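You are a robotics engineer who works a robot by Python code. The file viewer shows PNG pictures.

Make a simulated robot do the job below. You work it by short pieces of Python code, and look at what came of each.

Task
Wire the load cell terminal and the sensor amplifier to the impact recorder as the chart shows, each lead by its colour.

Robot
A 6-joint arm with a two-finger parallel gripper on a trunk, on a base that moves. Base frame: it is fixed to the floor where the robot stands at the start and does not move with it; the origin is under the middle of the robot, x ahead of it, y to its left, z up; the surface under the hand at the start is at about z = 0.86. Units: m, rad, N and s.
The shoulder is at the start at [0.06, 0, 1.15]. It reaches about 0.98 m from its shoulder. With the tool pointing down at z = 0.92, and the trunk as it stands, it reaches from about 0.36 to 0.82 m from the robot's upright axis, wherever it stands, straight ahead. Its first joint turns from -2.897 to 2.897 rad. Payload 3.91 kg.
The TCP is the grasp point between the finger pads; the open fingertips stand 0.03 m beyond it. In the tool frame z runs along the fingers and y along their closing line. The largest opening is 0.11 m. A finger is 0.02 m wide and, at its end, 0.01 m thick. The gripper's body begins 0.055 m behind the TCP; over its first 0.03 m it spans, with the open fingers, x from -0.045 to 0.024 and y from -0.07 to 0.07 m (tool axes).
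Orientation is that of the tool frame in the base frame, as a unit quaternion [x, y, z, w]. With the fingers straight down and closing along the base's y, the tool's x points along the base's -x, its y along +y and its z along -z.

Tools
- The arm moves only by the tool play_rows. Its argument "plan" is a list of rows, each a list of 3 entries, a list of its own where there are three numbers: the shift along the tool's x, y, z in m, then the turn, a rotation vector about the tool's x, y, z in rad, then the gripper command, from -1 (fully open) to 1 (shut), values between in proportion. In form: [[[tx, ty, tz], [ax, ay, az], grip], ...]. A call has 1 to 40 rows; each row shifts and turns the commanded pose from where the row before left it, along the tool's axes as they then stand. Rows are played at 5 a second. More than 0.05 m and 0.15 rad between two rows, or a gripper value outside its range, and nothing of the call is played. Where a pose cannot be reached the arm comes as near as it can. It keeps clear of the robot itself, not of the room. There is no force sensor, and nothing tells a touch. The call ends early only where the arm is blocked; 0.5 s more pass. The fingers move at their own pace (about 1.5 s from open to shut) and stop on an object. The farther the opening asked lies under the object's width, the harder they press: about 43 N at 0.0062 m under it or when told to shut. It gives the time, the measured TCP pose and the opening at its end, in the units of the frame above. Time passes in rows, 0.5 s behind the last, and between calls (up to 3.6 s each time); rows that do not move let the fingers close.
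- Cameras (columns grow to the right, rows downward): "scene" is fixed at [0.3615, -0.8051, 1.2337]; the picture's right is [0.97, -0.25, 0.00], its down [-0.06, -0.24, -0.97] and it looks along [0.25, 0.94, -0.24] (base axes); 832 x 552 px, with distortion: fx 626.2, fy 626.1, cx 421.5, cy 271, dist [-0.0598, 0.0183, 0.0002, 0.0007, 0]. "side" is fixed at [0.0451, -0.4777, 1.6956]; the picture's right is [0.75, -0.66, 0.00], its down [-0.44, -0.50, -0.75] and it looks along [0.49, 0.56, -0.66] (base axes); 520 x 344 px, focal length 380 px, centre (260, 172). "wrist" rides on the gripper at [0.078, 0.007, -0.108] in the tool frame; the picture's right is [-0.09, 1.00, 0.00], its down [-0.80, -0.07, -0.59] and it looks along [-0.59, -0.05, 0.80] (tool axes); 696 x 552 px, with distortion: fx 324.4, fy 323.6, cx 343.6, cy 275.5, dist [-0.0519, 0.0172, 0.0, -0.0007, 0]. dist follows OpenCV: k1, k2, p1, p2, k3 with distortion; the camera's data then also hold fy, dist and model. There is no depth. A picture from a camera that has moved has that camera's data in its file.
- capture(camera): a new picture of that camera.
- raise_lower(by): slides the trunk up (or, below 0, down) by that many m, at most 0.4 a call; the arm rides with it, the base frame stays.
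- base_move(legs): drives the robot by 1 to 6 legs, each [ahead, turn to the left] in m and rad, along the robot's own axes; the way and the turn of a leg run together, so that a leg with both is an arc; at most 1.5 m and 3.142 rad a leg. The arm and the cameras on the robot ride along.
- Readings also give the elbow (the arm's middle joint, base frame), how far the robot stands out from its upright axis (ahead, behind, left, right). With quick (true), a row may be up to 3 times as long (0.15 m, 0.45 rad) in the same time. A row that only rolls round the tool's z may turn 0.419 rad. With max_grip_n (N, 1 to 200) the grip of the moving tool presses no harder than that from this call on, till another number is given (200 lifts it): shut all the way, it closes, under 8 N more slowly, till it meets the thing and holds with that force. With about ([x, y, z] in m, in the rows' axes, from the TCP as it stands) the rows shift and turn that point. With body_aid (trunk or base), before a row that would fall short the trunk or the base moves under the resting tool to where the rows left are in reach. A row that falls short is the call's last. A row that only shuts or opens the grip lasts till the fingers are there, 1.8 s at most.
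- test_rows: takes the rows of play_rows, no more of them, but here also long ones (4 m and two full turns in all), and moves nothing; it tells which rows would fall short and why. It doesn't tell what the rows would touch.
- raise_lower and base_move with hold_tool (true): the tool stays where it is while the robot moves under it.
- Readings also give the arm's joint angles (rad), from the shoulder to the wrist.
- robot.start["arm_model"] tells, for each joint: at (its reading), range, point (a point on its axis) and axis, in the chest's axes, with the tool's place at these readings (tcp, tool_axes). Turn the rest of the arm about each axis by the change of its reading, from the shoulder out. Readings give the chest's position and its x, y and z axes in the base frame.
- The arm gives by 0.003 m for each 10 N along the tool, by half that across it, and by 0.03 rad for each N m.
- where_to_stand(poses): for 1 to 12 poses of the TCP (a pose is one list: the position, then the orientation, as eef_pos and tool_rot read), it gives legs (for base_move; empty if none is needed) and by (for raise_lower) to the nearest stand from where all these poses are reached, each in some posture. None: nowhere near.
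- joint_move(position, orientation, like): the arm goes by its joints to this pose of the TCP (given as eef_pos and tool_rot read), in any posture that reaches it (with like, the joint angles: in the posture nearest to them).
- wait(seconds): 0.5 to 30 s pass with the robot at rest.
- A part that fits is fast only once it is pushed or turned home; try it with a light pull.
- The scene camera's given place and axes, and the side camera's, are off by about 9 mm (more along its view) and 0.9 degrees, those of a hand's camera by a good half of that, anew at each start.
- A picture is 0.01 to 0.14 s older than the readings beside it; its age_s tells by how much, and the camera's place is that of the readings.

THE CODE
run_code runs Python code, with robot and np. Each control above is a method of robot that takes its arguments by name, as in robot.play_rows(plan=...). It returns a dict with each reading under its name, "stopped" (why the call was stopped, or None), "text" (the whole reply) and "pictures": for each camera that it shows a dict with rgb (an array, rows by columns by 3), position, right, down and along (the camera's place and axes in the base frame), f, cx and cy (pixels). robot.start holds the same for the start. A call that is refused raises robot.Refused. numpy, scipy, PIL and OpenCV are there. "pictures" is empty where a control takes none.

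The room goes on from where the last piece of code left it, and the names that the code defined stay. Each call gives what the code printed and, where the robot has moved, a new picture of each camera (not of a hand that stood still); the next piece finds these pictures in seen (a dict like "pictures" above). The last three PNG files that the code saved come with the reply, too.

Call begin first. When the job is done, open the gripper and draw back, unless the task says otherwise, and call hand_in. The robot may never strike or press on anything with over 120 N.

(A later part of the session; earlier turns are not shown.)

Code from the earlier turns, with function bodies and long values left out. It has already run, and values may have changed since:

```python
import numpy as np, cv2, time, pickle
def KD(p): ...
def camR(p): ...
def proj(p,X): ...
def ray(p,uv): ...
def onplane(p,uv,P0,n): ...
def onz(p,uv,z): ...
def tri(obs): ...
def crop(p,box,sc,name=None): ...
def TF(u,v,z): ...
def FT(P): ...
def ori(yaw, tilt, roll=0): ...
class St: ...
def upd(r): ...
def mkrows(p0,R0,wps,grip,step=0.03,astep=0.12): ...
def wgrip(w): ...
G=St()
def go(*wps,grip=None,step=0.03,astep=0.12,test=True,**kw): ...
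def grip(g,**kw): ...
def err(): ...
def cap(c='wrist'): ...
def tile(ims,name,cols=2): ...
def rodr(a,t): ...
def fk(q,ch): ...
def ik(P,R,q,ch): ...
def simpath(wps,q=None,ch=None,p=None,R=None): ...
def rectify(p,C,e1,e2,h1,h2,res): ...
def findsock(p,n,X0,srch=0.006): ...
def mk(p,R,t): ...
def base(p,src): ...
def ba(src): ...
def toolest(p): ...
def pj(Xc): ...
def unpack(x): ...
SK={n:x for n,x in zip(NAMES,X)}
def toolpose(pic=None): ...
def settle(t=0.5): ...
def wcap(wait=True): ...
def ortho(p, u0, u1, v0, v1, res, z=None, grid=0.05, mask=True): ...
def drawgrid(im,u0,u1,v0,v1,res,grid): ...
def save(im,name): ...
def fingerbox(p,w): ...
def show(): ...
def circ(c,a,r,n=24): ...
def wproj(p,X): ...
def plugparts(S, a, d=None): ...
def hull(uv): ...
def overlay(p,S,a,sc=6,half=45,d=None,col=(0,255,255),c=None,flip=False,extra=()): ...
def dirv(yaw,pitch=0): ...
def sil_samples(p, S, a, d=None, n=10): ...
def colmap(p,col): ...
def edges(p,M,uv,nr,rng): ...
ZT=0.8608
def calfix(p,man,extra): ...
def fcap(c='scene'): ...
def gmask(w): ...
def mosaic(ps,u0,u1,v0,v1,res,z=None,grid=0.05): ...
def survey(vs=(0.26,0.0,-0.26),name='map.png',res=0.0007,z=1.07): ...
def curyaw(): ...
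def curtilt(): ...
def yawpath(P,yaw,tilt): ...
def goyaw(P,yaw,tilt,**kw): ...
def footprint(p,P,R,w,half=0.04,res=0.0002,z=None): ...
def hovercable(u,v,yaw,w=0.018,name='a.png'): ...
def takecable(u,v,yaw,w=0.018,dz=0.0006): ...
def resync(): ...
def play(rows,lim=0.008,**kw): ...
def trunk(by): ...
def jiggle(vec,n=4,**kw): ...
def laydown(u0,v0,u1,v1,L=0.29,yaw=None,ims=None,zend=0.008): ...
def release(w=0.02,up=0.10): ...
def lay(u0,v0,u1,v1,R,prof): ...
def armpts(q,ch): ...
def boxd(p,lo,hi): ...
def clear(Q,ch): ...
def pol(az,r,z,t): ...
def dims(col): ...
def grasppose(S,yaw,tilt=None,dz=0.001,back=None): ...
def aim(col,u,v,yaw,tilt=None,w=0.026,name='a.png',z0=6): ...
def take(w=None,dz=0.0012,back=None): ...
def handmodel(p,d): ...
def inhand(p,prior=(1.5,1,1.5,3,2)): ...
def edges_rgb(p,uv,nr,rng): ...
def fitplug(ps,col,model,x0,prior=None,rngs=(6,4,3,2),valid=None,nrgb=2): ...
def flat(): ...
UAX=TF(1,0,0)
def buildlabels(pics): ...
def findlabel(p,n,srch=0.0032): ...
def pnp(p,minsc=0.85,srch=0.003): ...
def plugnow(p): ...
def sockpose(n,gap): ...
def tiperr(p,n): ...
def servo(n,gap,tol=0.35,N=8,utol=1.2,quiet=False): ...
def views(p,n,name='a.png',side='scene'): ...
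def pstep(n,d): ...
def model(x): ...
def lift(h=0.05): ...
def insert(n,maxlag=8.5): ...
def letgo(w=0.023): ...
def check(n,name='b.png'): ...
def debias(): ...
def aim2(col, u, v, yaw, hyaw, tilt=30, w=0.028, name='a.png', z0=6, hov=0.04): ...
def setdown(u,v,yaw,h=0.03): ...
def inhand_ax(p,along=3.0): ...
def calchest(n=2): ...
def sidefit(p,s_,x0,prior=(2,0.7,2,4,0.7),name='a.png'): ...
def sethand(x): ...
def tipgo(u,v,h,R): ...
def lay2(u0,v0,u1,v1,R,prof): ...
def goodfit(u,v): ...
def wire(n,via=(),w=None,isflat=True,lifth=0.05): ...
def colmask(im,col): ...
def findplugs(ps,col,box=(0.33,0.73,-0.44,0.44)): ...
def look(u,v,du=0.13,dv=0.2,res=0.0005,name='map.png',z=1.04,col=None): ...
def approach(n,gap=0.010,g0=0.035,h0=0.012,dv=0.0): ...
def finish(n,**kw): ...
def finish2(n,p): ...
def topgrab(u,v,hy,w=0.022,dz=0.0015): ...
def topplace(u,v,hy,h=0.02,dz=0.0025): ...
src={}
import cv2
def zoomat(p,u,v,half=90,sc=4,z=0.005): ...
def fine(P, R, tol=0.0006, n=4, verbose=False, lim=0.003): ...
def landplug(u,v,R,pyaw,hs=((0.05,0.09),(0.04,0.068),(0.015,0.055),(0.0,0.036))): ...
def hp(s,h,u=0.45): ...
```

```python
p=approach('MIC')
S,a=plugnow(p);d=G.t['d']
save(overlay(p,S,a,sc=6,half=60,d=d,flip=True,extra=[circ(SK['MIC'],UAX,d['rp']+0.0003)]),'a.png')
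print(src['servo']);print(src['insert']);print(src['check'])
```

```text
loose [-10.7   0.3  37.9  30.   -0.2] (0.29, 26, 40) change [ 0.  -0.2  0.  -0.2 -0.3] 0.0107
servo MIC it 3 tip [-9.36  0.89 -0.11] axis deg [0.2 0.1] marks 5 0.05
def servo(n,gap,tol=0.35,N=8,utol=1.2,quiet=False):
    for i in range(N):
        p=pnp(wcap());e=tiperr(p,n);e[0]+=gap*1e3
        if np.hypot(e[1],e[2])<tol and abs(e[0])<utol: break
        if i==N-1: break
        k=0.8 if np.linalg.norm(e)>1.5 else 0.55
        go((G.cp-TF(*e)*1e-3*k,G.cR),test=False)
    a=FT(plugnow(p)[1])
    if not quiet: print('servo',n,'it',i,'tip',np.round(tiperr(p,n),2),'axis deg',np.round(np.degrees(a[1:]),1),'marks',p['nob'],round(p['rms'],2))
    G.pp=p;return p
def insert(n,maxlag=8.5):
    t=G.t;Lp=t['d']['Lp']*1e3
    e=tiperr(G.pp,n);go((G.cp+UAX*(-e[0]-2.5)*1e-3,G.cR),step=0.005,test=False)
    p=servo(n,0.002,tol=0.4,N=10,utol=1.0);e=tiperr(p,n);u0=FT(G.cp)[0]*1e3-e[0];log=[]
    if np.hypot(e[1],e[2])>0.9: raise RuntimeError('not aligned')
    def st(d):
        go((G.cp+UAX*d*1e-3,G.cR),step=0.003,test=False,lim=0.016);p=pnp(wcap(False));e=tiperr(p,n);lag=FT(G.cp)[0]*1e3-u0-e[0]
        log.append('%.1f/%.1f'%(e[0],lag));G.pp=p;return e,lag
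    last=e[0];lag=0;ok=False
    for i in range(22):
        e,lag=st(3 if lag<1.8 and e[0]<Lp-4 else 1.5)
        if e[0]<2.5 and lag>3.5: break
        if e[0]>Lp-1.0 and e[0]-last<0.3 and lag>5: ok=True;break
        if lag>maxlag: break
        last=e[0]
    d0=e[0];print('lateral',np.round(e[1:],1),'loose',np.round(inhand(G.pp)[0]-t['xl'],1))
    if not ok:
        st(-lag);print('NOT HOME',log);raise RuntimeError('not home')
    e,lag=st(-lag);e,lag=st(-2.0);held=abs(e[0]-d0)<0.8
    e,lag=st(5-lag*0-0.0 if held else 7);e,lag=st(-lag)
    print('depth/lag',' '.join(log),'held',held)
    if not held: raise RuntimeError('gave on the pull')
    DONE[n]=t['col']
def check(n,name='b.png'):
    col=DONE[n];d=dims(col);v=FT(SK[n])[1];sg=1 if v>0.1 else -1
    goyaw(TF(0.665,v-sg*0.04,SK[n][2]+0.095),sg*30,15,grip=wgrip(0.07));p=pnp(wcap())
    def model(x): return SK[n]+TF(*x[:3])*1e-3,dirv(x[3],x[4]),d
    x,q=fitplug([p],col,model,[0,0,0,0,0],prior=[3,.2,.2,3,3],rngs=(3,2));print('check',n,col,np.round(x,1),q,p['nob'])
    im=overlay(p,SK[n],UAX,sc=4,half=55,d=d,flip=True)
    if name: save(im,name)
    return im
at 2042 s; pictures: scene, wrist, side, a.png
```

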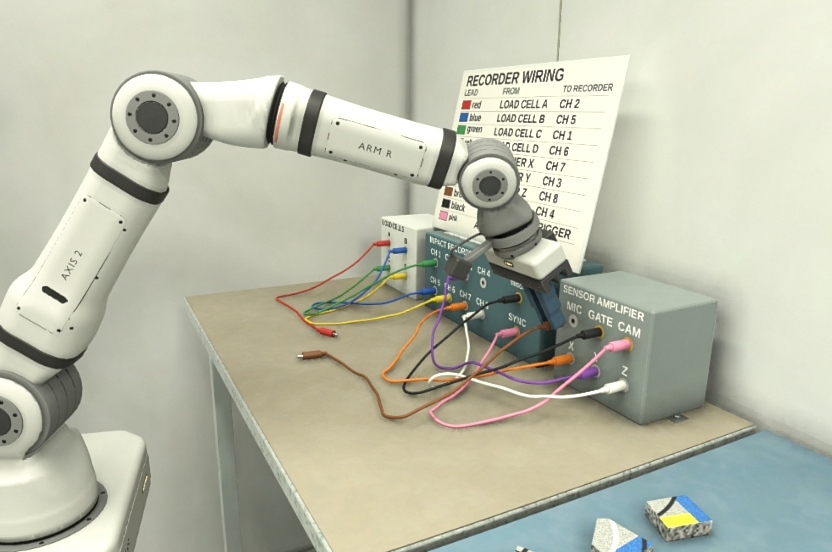

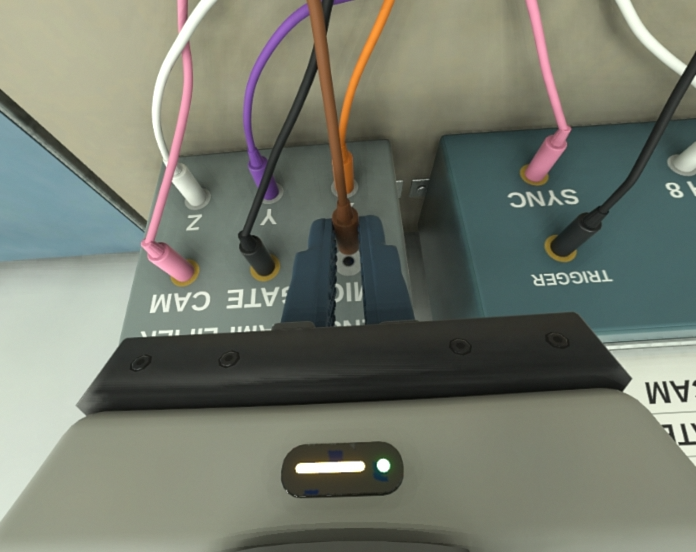

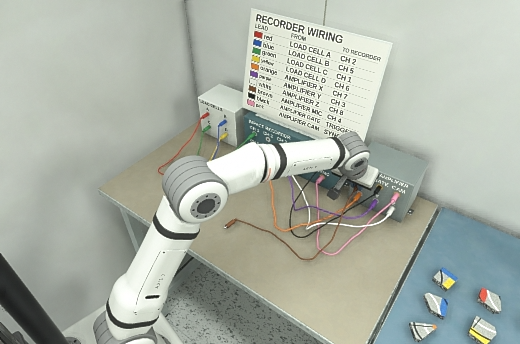

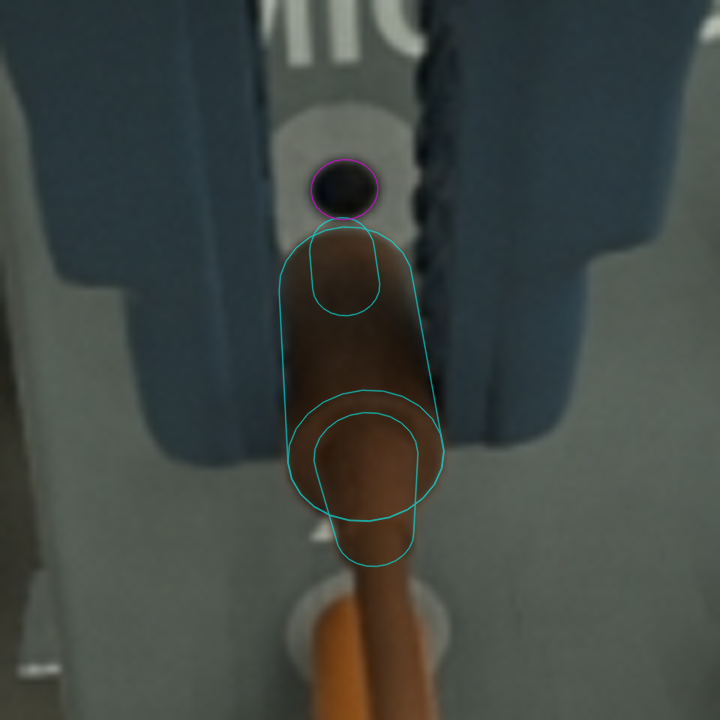

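```python
finish2('MIC',p)
```

```text
servo MIC it 4 tip [-2.   -0.12  0.19] axis deg [0.3 0.1] marks 5 0.03
lateral [-0.2  0. ] loose [ 0.  -0.5  0.1 -0.1 -0.9]
depth/lag 0.7/0.3 2.8/1.2 4.7/2.3 5.2/3.3 5.6/4.4 6.3/5.2 9.2/3.8 10.2/4.3 10.5/5.5 10.5/7.0 10.6/-0.0 10.5/-2.0 10.6/3.0 10.6/0.0 held True
check MIC brown [ 0.3 -0.   0.   0.7  0.3] (0.08, 36, 40) 4
at 2062 s; pictures: scene, wrist, side, b.png
```

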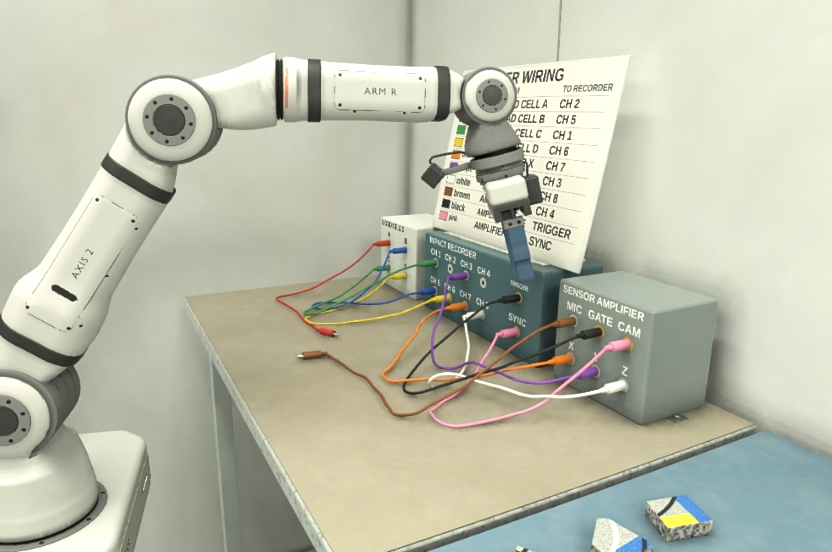

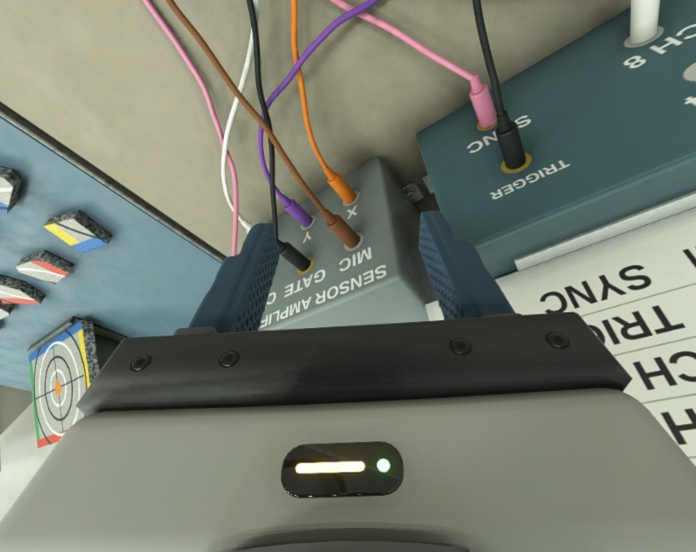

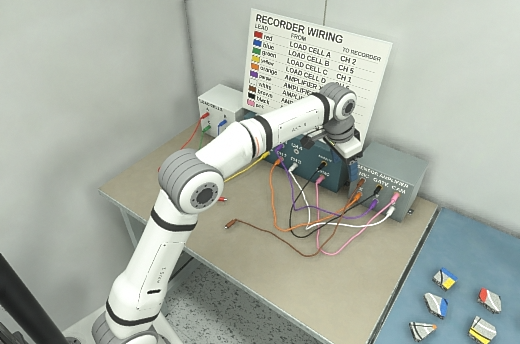

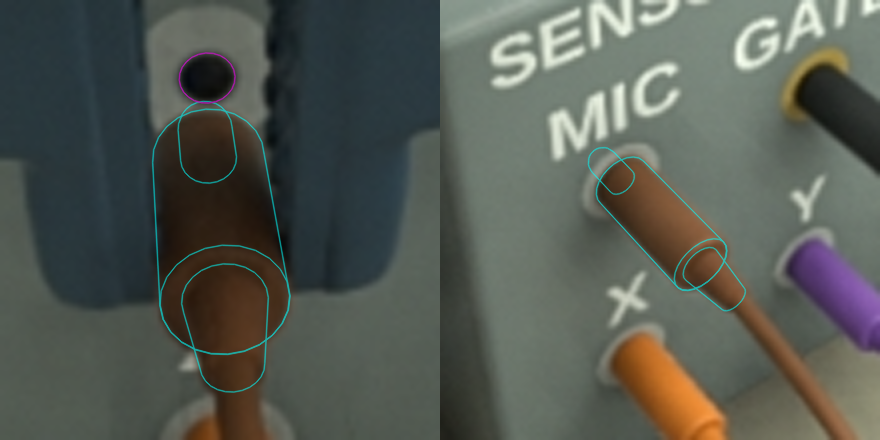

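```python
go((TF(0.56,-0.2,1.09),G.cR));goyaw(TF(0.49,-0.02,1.06),0,0)
r=look(0.47,0.03,0.13,0.2,0.0004,col='brown');print(findplugs([G.lk],'red'))
```

```text
brown [(0.4351, 0.0108, 172.9, 1314.0)]
[(0.5105, 0.088, -62.9, 1343.0)]
at 2066 s; pictures: scene, wrist, side, map.png
```

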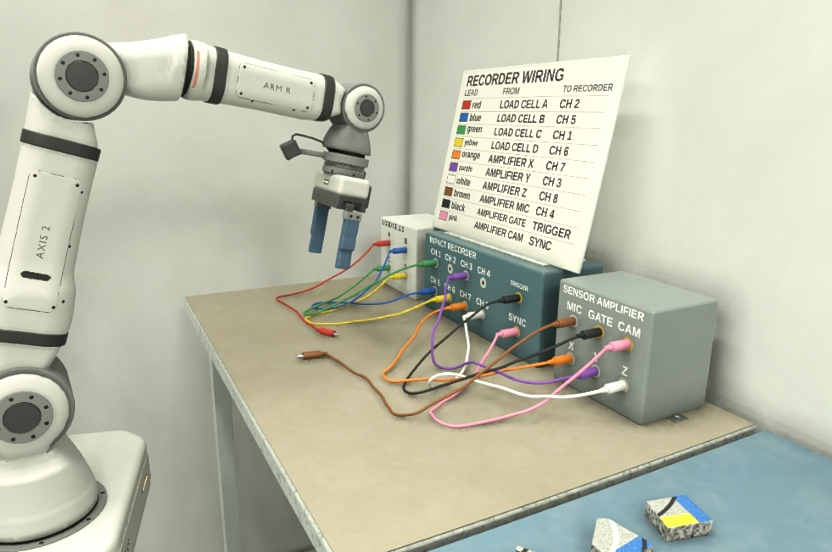

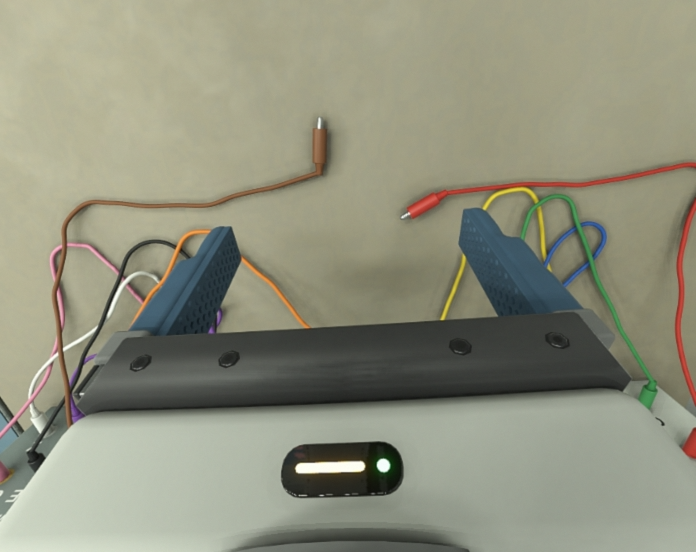

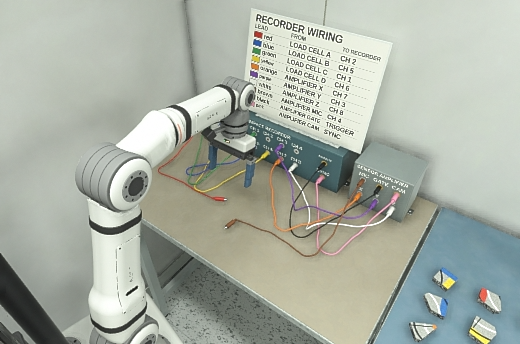

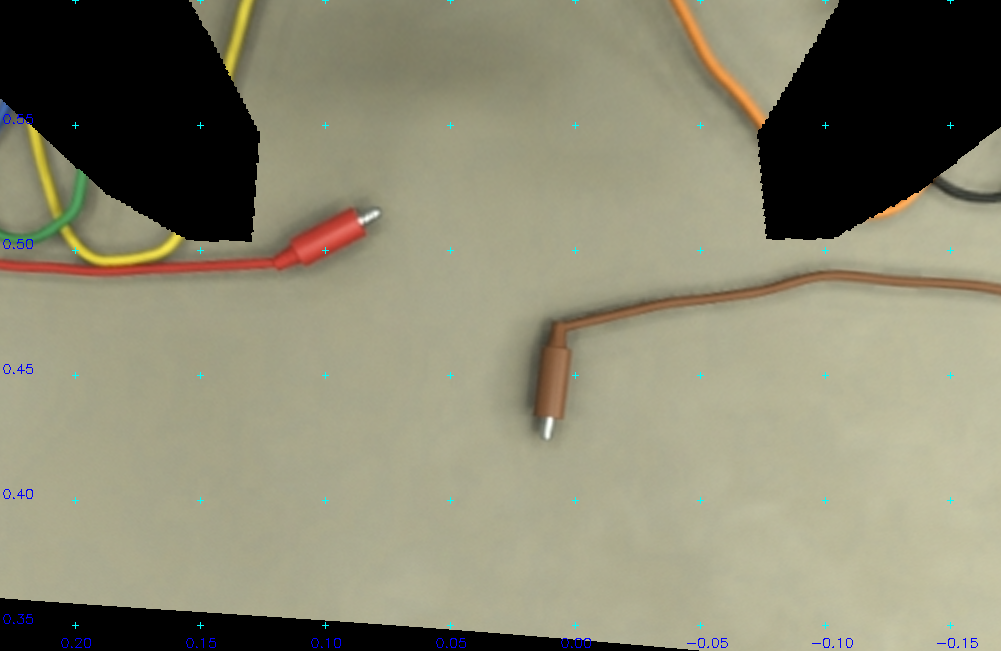

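```python
aim('red',0.5115,0.087,-63,w=0.026);goodfit(0.5115,0.087)
```

```text
red fit [512.5  85.3   4.4 -62.6   2.2] (0.23, 67, 80)
Traceback (most recent call last):
  File "code165", line 1, in <module>
    aim('red',0.5115,0.087,-63,w=0.026);goodfit(0.5115,0.087)
                                        ~~~~~~~^^^^^^^^^^^^^^
RuntimeError: plug fit looks odd
at 2072 s; pictures: scene, wrist, side, a.png
```

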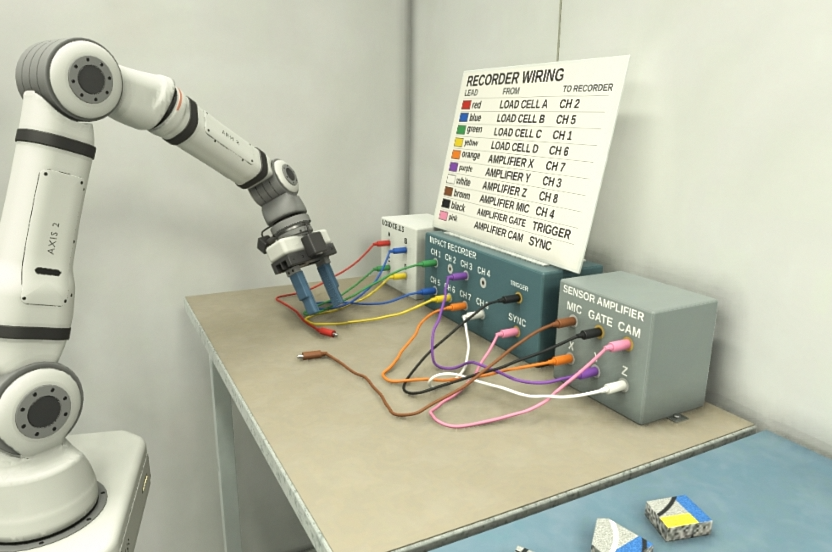

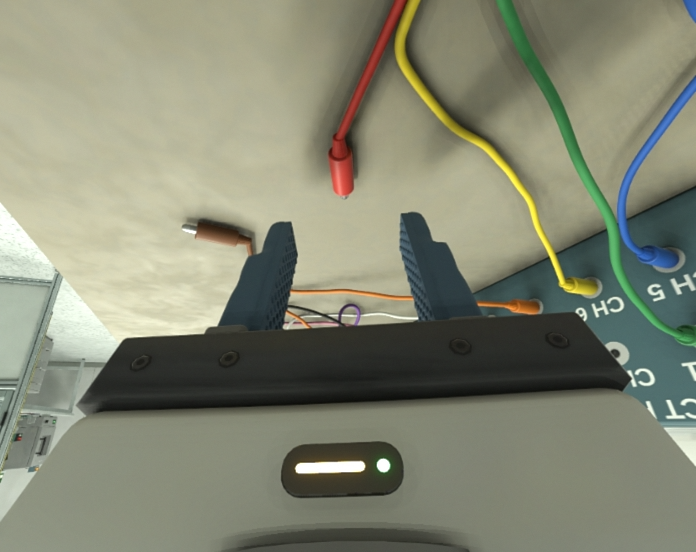

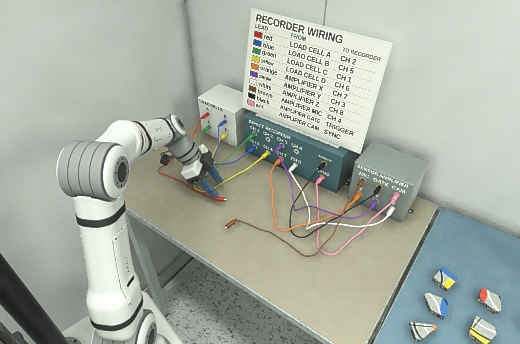

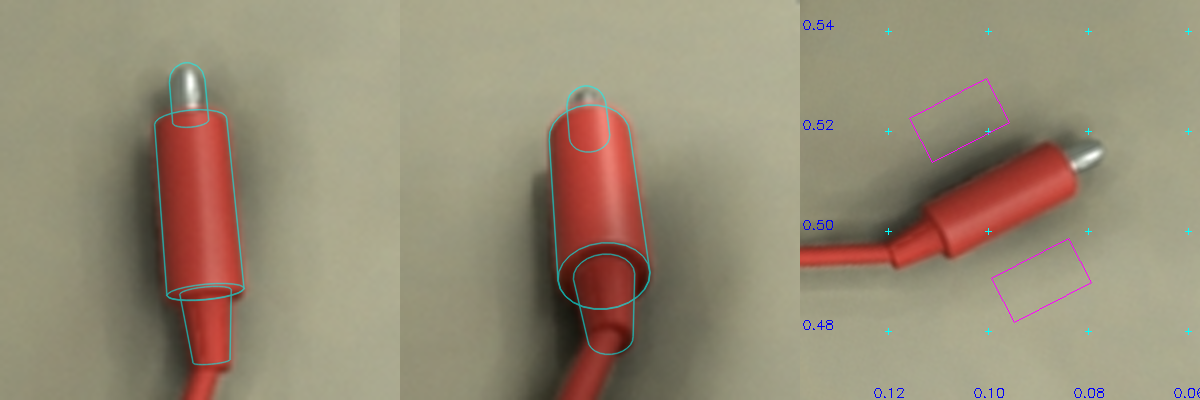

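```python
flat();take();assert 0.0095<G.w<0.0125
lift(0.05)
for u,v,z,y in [(0.52,0.09,1.02,-45),(0.57,0.08,1.05,-15),(0.63,0.0825,1.03,0)]: goyaw(TF(u,v,z),y,30,step=0.012,astep=0.1)
settle();print(G.w)
```

```text
flat [512.1  86.2   6.  -62.5] (0.21, 55, 80)
pos err [-0.4 -0.2  0.2] width 0.0109 in hand [-12.4   0.   36.6] 30.2
in hand loose [-12.2   0.1  36.8  29.6  -0.4] (0.21, 27, 40) tight [-12.1   0.1  36.7  30.2  -0.1] 0.0109
0.0109
at 2088 s; pictures: scene, wrist, side
```

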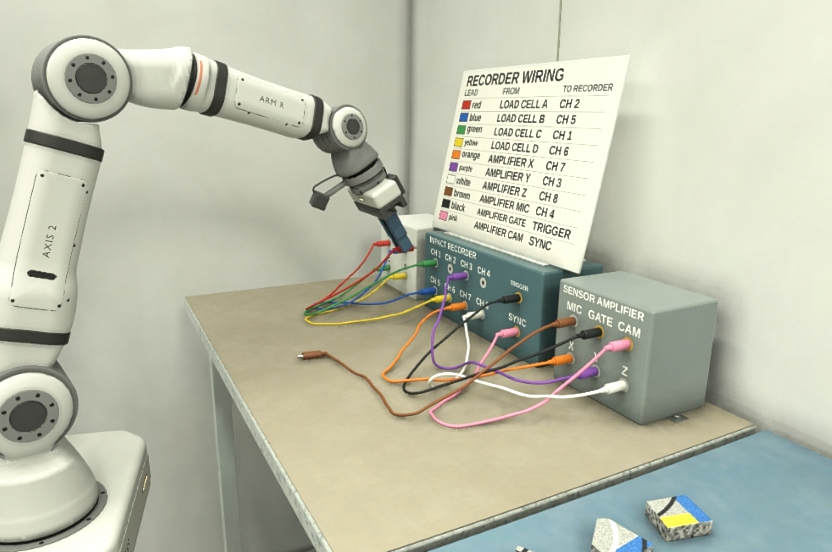

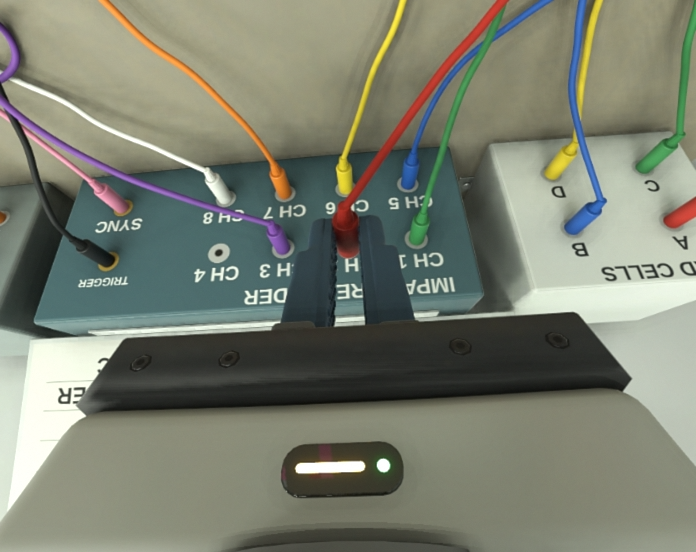

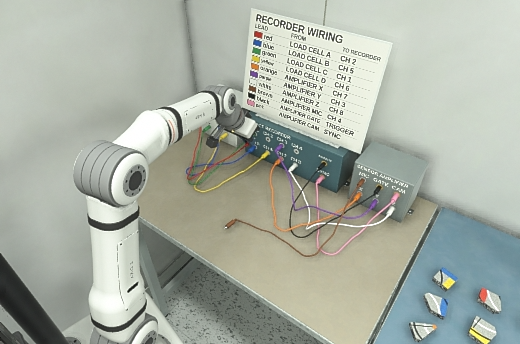

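```python
finish('CH2')
```

```text
loose [-12.    0.2  36.7  29.5  -0.3] (0.32, 28, 40) change [ 0.2  0.1 -0.1 -0.1  0.1] 0.0109
servo CH2 it 3 tip [-10.38   0.88   0.9 ] axis deg [-0.   0.3] marks 9 0.1
servo CH2 it 1 tip [-2.04 -0.07 -0.04] axis deg [-0.   0.3] marks 8 0.07
lateral [-0.3  0.2] loose [ 0.3 -0.   0.1  0.3  0. ]
depth/lag 1.6/-0.6 3.1/0.9 4.7/2.2 5.4/3.0 6.1/3.8 6.6/4.8 9.8/3.2 10.5/3.9 10.5/5.4 10.5/0.0 10.5/-2.0 10.6/3.0 10.5/0.0 held True
check CH2 red [-0.1 -0.   0.   1.3 -0.4] (0.12, 35, 40) 5
at 2110 s; pictures: scene, wrist, side, b.png
```

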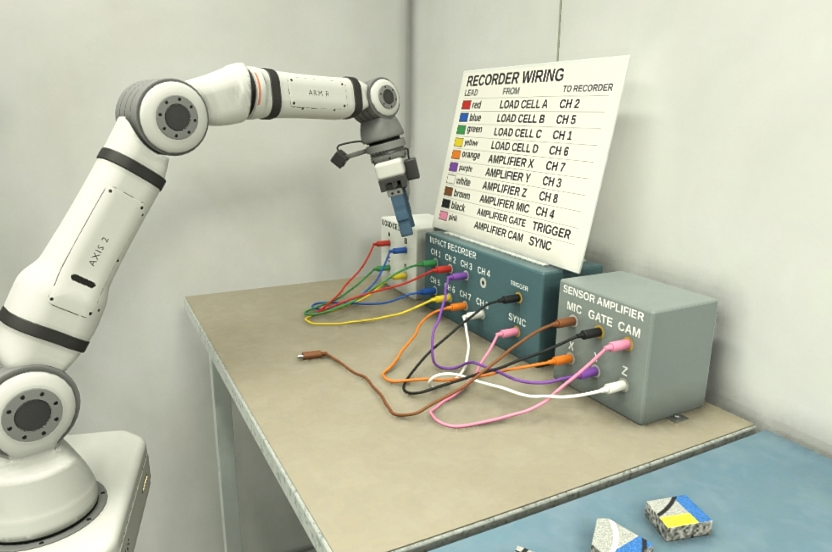

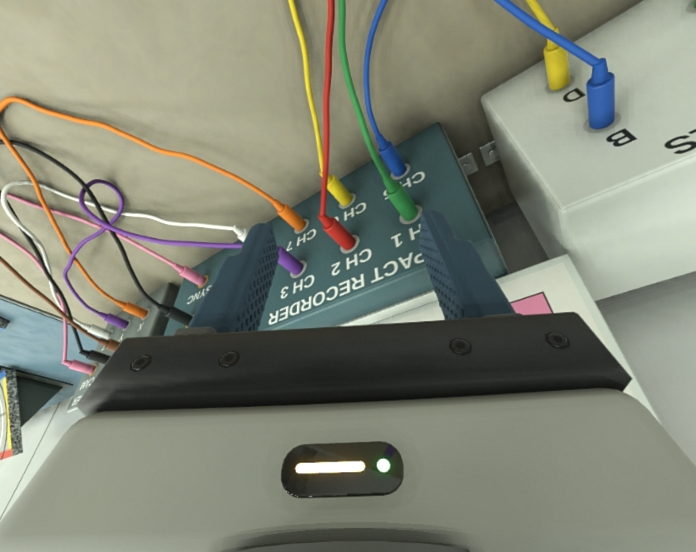

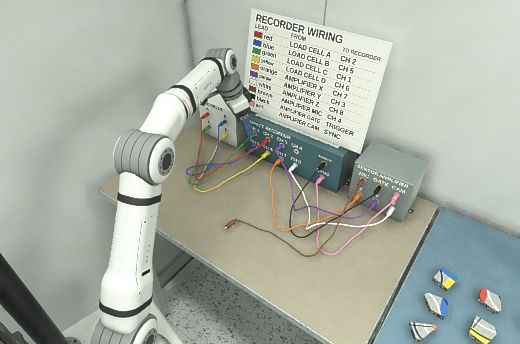

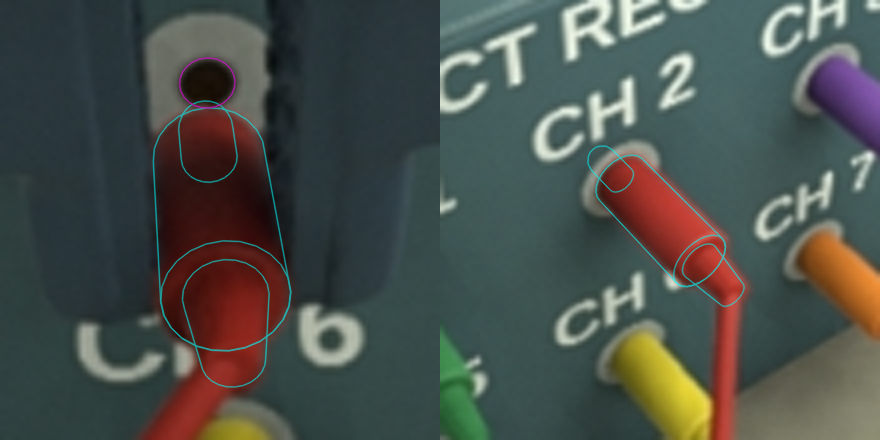

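```python
go((TF(0.55,0.03,1.08),G.cR));goyaw(TF(0.45,0.01,1.02),-7,0)
p=hovercable(0.4465,0.0093,-7,w=0.022,name=None)
save(footprint(p,TF(0.4465,0.0093,ZT+0.03),ori(-7,0),0.022,z=ZT+0.006),'b.png')
```

```text
at 2115 s; pictures: scene, wrist, side, b.png
```

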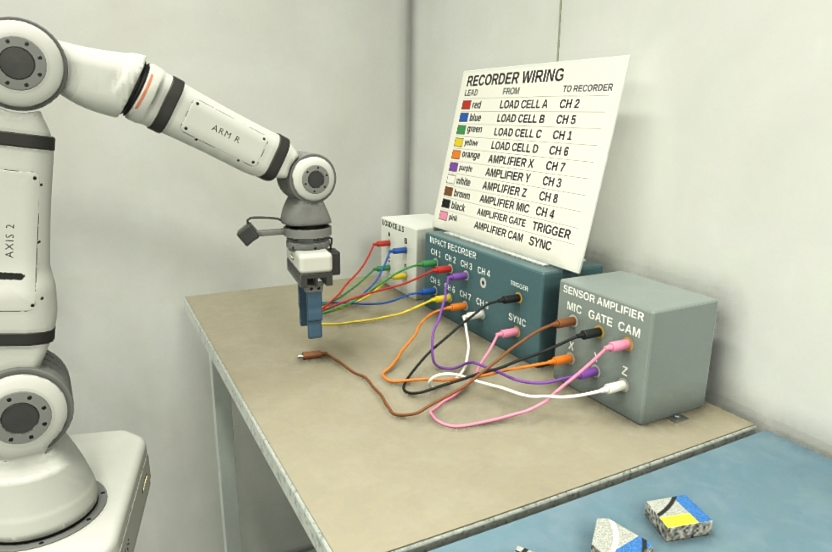

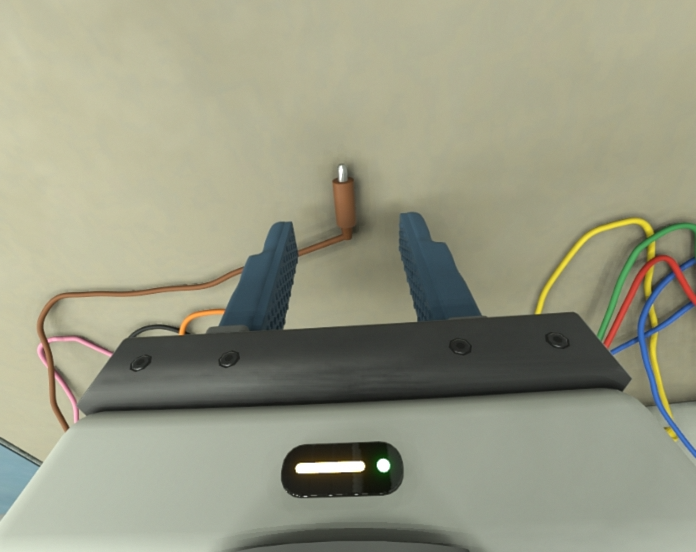

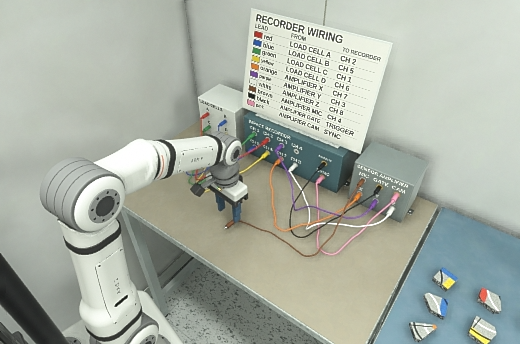

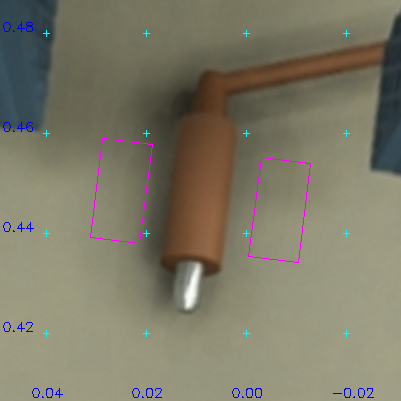

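```python
takecable(0.4465,0.0095,-7,w=0.022,dz=0.0015)
assert 0.009<G.w<0.0125
topplace(0.485,0.027,-122);release(0.022)
r=look(0.48,0.0,0.12,0.18,0.0004,col='brown')
if len(r)==1: aim('brown',*r[0][:3],w=0.026)
```

```text
pos err [ 0.   0.6 -0.6]
width 0.0108
brown [(0.4839, 0.0383, 96.6, 1349.0)]
brown fit [483.3  39.4   4.9  97.    1.5] (0.26, 54, 80)
at 2147 s; pictures: scene, wrist, side, map.png, a.png
```

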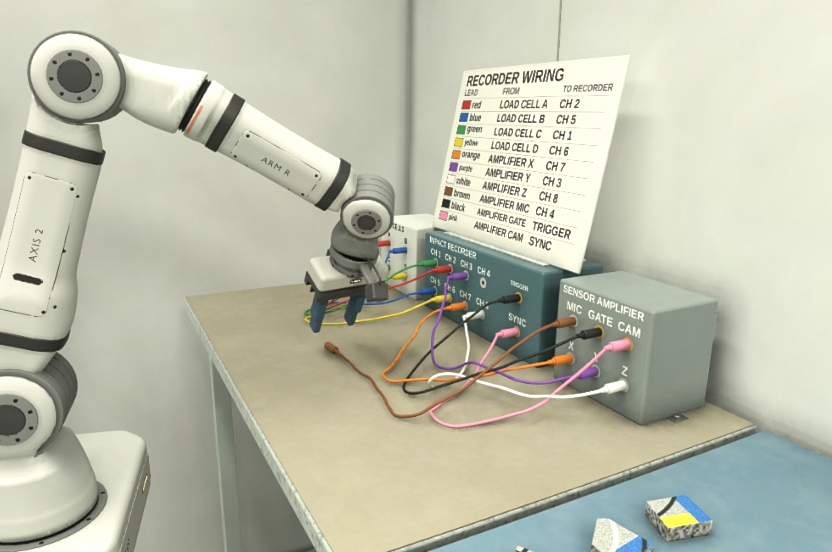

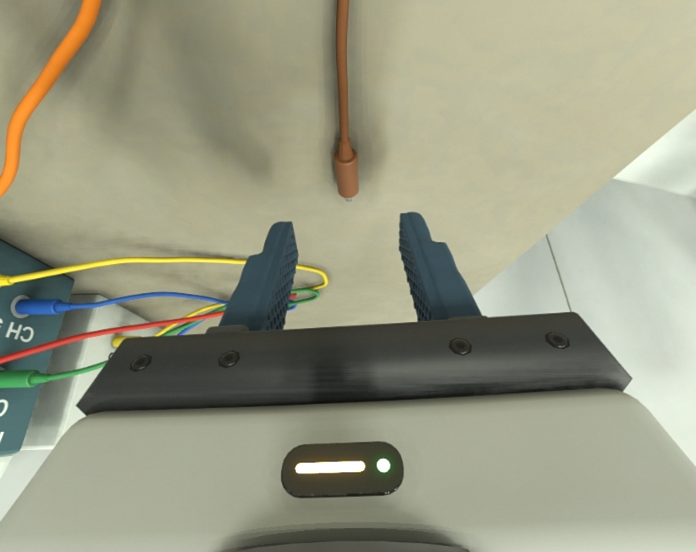

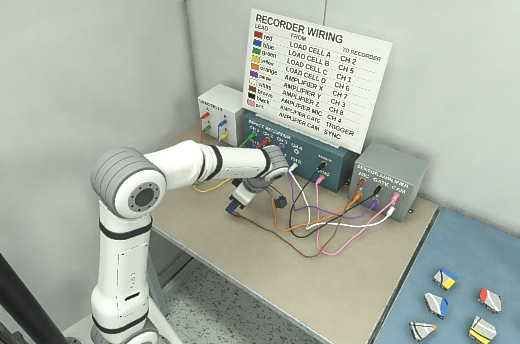

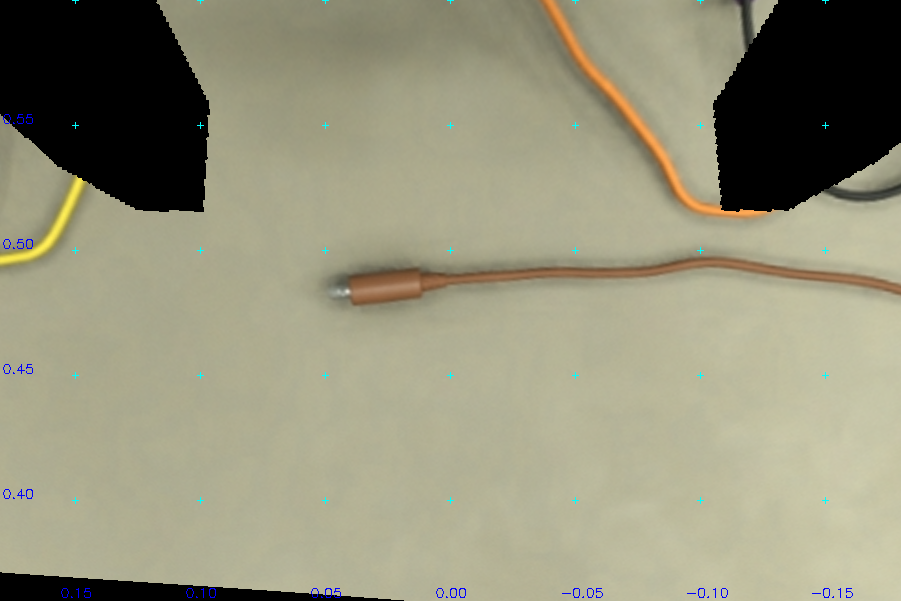

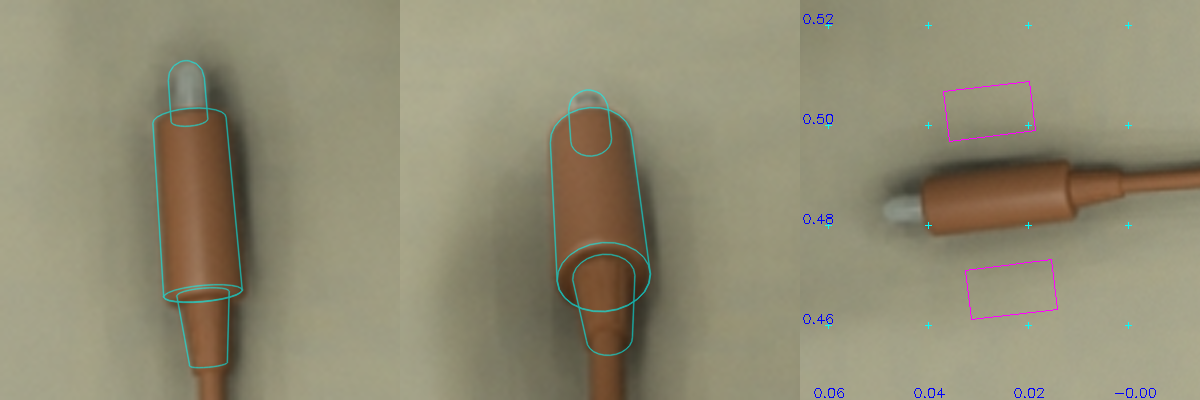

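```python
flat();take();assert 0.0095<G.w<0.0125
lift(0.05)
goyaw(TF(0.49,0.02,1.04),70,30,step=0.012,astep=0.1)
goyaw(TF(0.55,-0.01,1.07),10,30,step=0.012,astep=0.1)
goyaw(TF(0.63,-0.025,1.05),0,30,step=0.012,astep=0.1);settle();pa=pnp(wcap())
goyaw(TF(0.68,-0.025,1.035),0,30,step=0.012,astep=0.1);settle();pb=pnp(wcap());print(G.w)
# purple cable: where it crosses the plane v = CH4 in both pictures
def rays_at(p,col,v):
    m=colmask(p['rgb'],col) if col else None
    return m
im=[]
for p in (pa,pb):
    a=p['rgb'].copy();a=cv2.resize(a,None,fx=3,fy=3,interpolation=cv2.INTER_CUBIC)
    for u in (0.64,0.66,0.68,0.70):
        for z,c in ((0.92,(0,255,255)),(0.94,(255,255,0)),(0.9587,(255,0,0))):
            x,y=np.ravel(proj(p,TF(u,-0.0255,z)))*3+1
            cv2.circle(a,(int(x),int(y)),2,c,-1);cv2.putText(a,'%.2f'%u,(int(x)+4,int(y)+3),0,0.35,c,1)
    im.append(a[0:900,700:1400])
tile(im,'a.png')
```

```text
flat [483.4  38.2   6.   97.5] (0.35, 45, 80)
pos err [-0.1  0.3 -0.1] width 0.0106 in hand [-12.4   0.   36.8] 30.2
in hand loose [-12.1   0.4  36.9  30.   -0. ] (0.17, 31, 40) tight [-12.1   0.3  37.   30.2  -0.1] 0.0106
0.0106
at 2168 s; pictures: scene, wrist, side, a.png
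```

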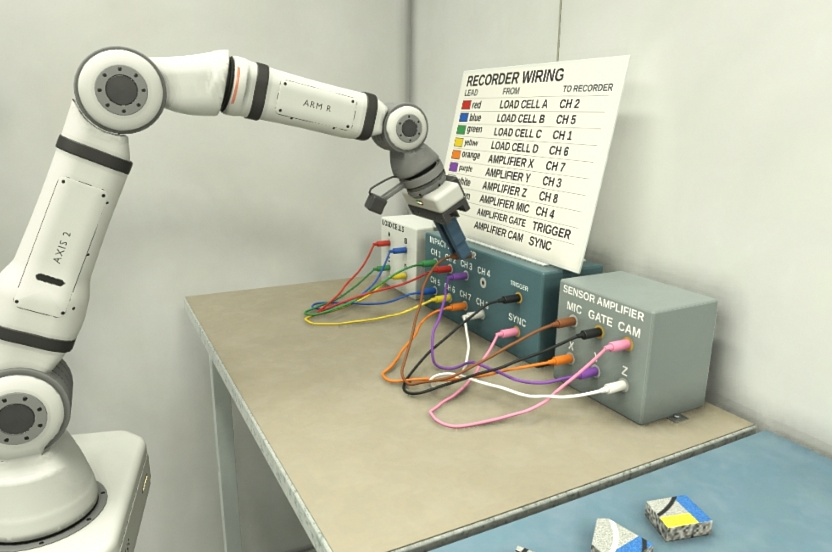

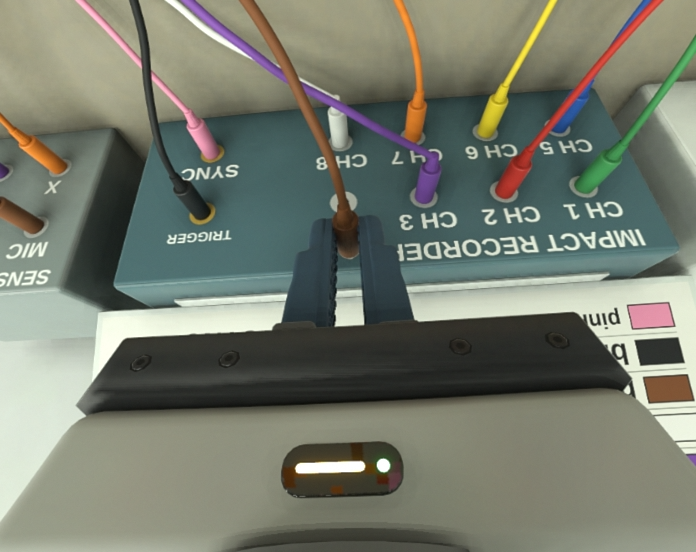

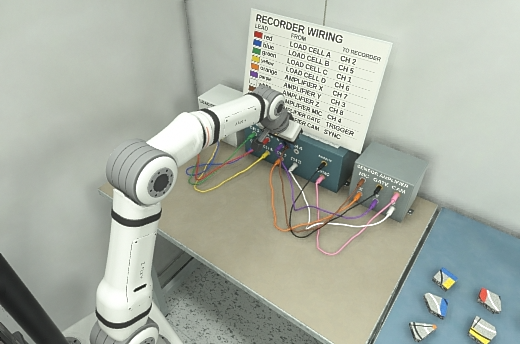

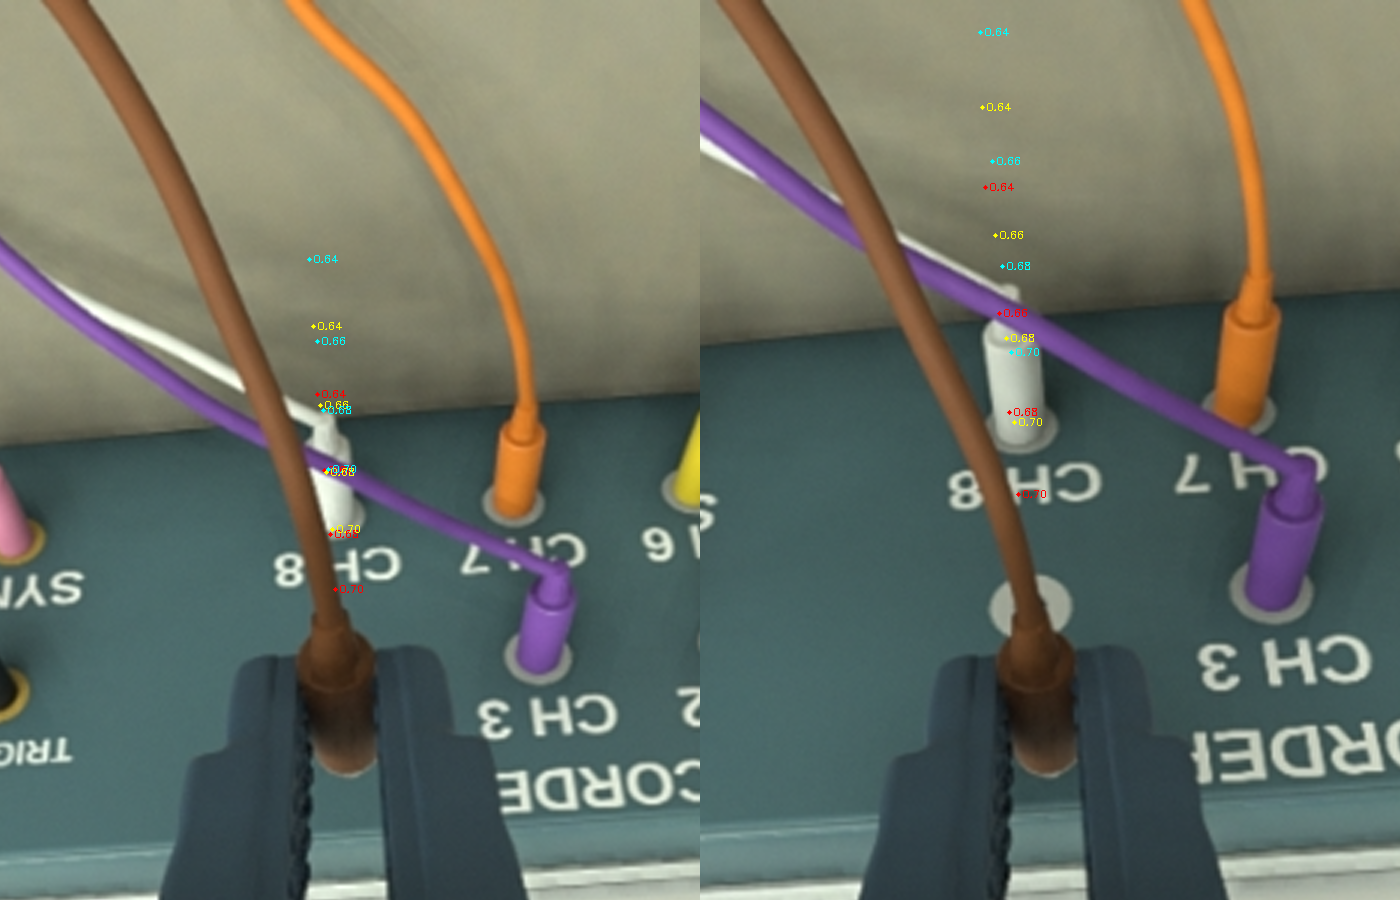

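```python
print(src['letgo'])
p=approach('CH4',g0=0.016,h0=0.06)
S,a=plugnow(p);d=G.t['d']
save(overlay(p,S,a,sc=6,half=60,d=d,flip=True,extra=[circ(SK['CH4'],UAX,d['rp']+0.0003)]),'a.png')
```

```text
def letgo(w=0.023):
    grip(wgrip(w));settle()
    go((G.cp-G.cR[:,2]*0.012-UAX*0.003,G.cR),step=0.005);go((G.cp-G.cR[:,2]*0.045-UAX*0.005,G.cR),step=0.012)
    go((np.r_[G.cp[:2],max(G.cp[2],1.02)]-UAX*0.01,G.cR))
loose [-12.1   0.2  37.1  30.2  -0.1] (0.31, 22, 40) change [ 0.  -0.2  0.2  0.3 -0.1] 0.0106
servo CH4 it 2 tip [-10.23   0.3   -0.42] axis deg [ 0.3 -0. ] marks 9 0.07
at 2174 s; pictures: scene, wrist, side, a.png
```

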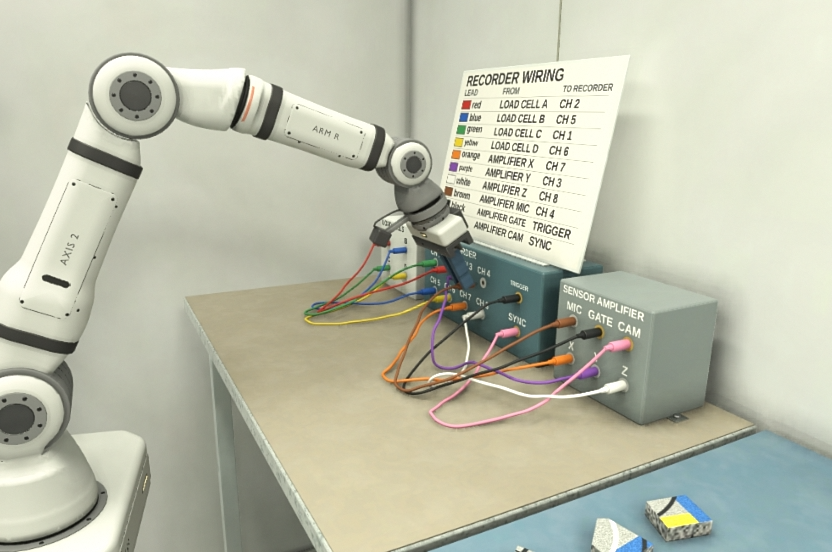

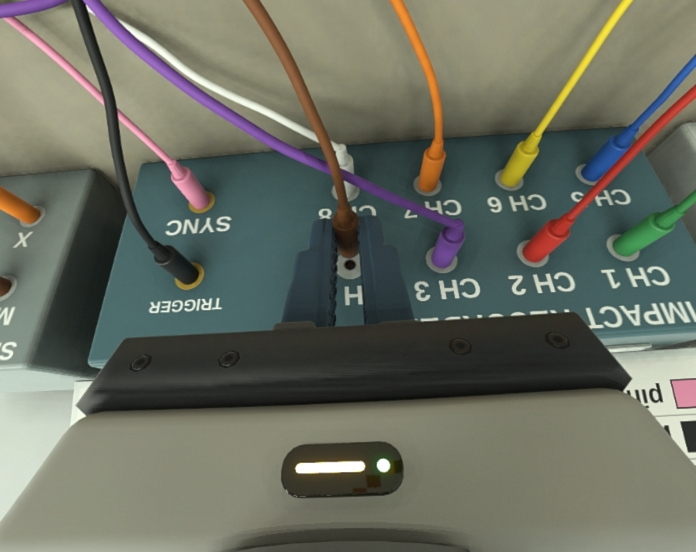

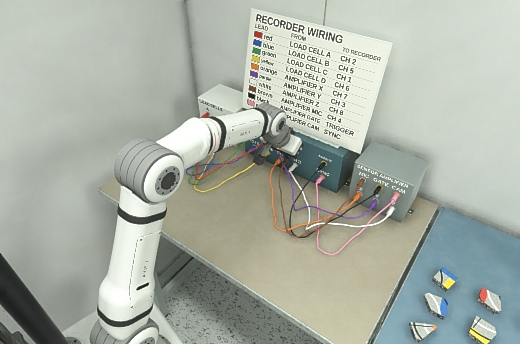

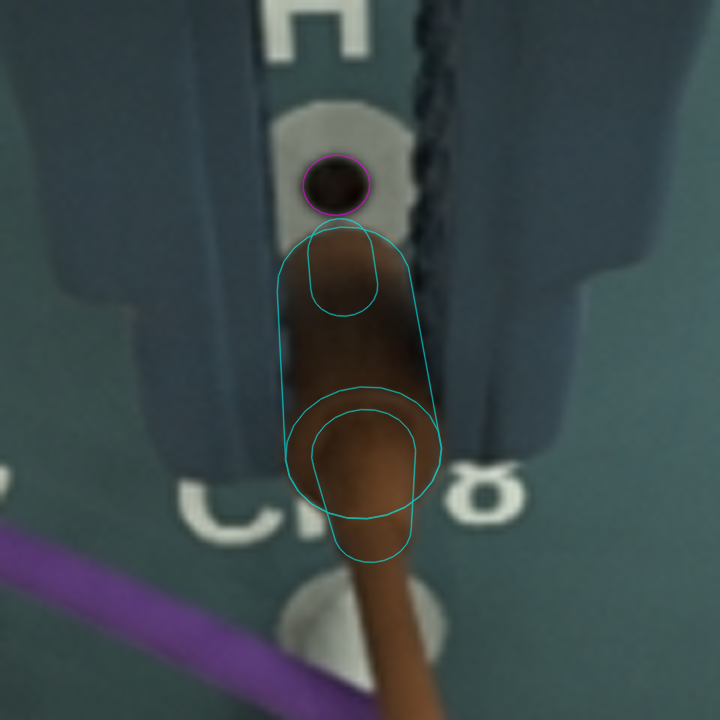

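```python
finish2('CH4',p)
```

```text
servo CH4 it 0 tip [-2.22  0.02 -0.27] axis deg [ 0.4 -0. ] marks 7 0.04
lateral [-0.1  0. ] loose [-0.1 -0.4  0.3  0.1 -0.4]
depth/lag 0.2/0.5 2.1/1.7 4.2/2.5 4.7/3.5 5.3/4.5 5.9/5.3 8.3/4.5 9.8/4.5 9.8/5.9 9.8/-0.0 9.8/-1.9 9.8/3.1 9.8/-0.0 held True
check CH4 brown [-0.2 -0.   0.   0.4  0.3] (0.09, 35, 40) 3
at 2189 s; pictures: scene, wrist, side, b.png
```

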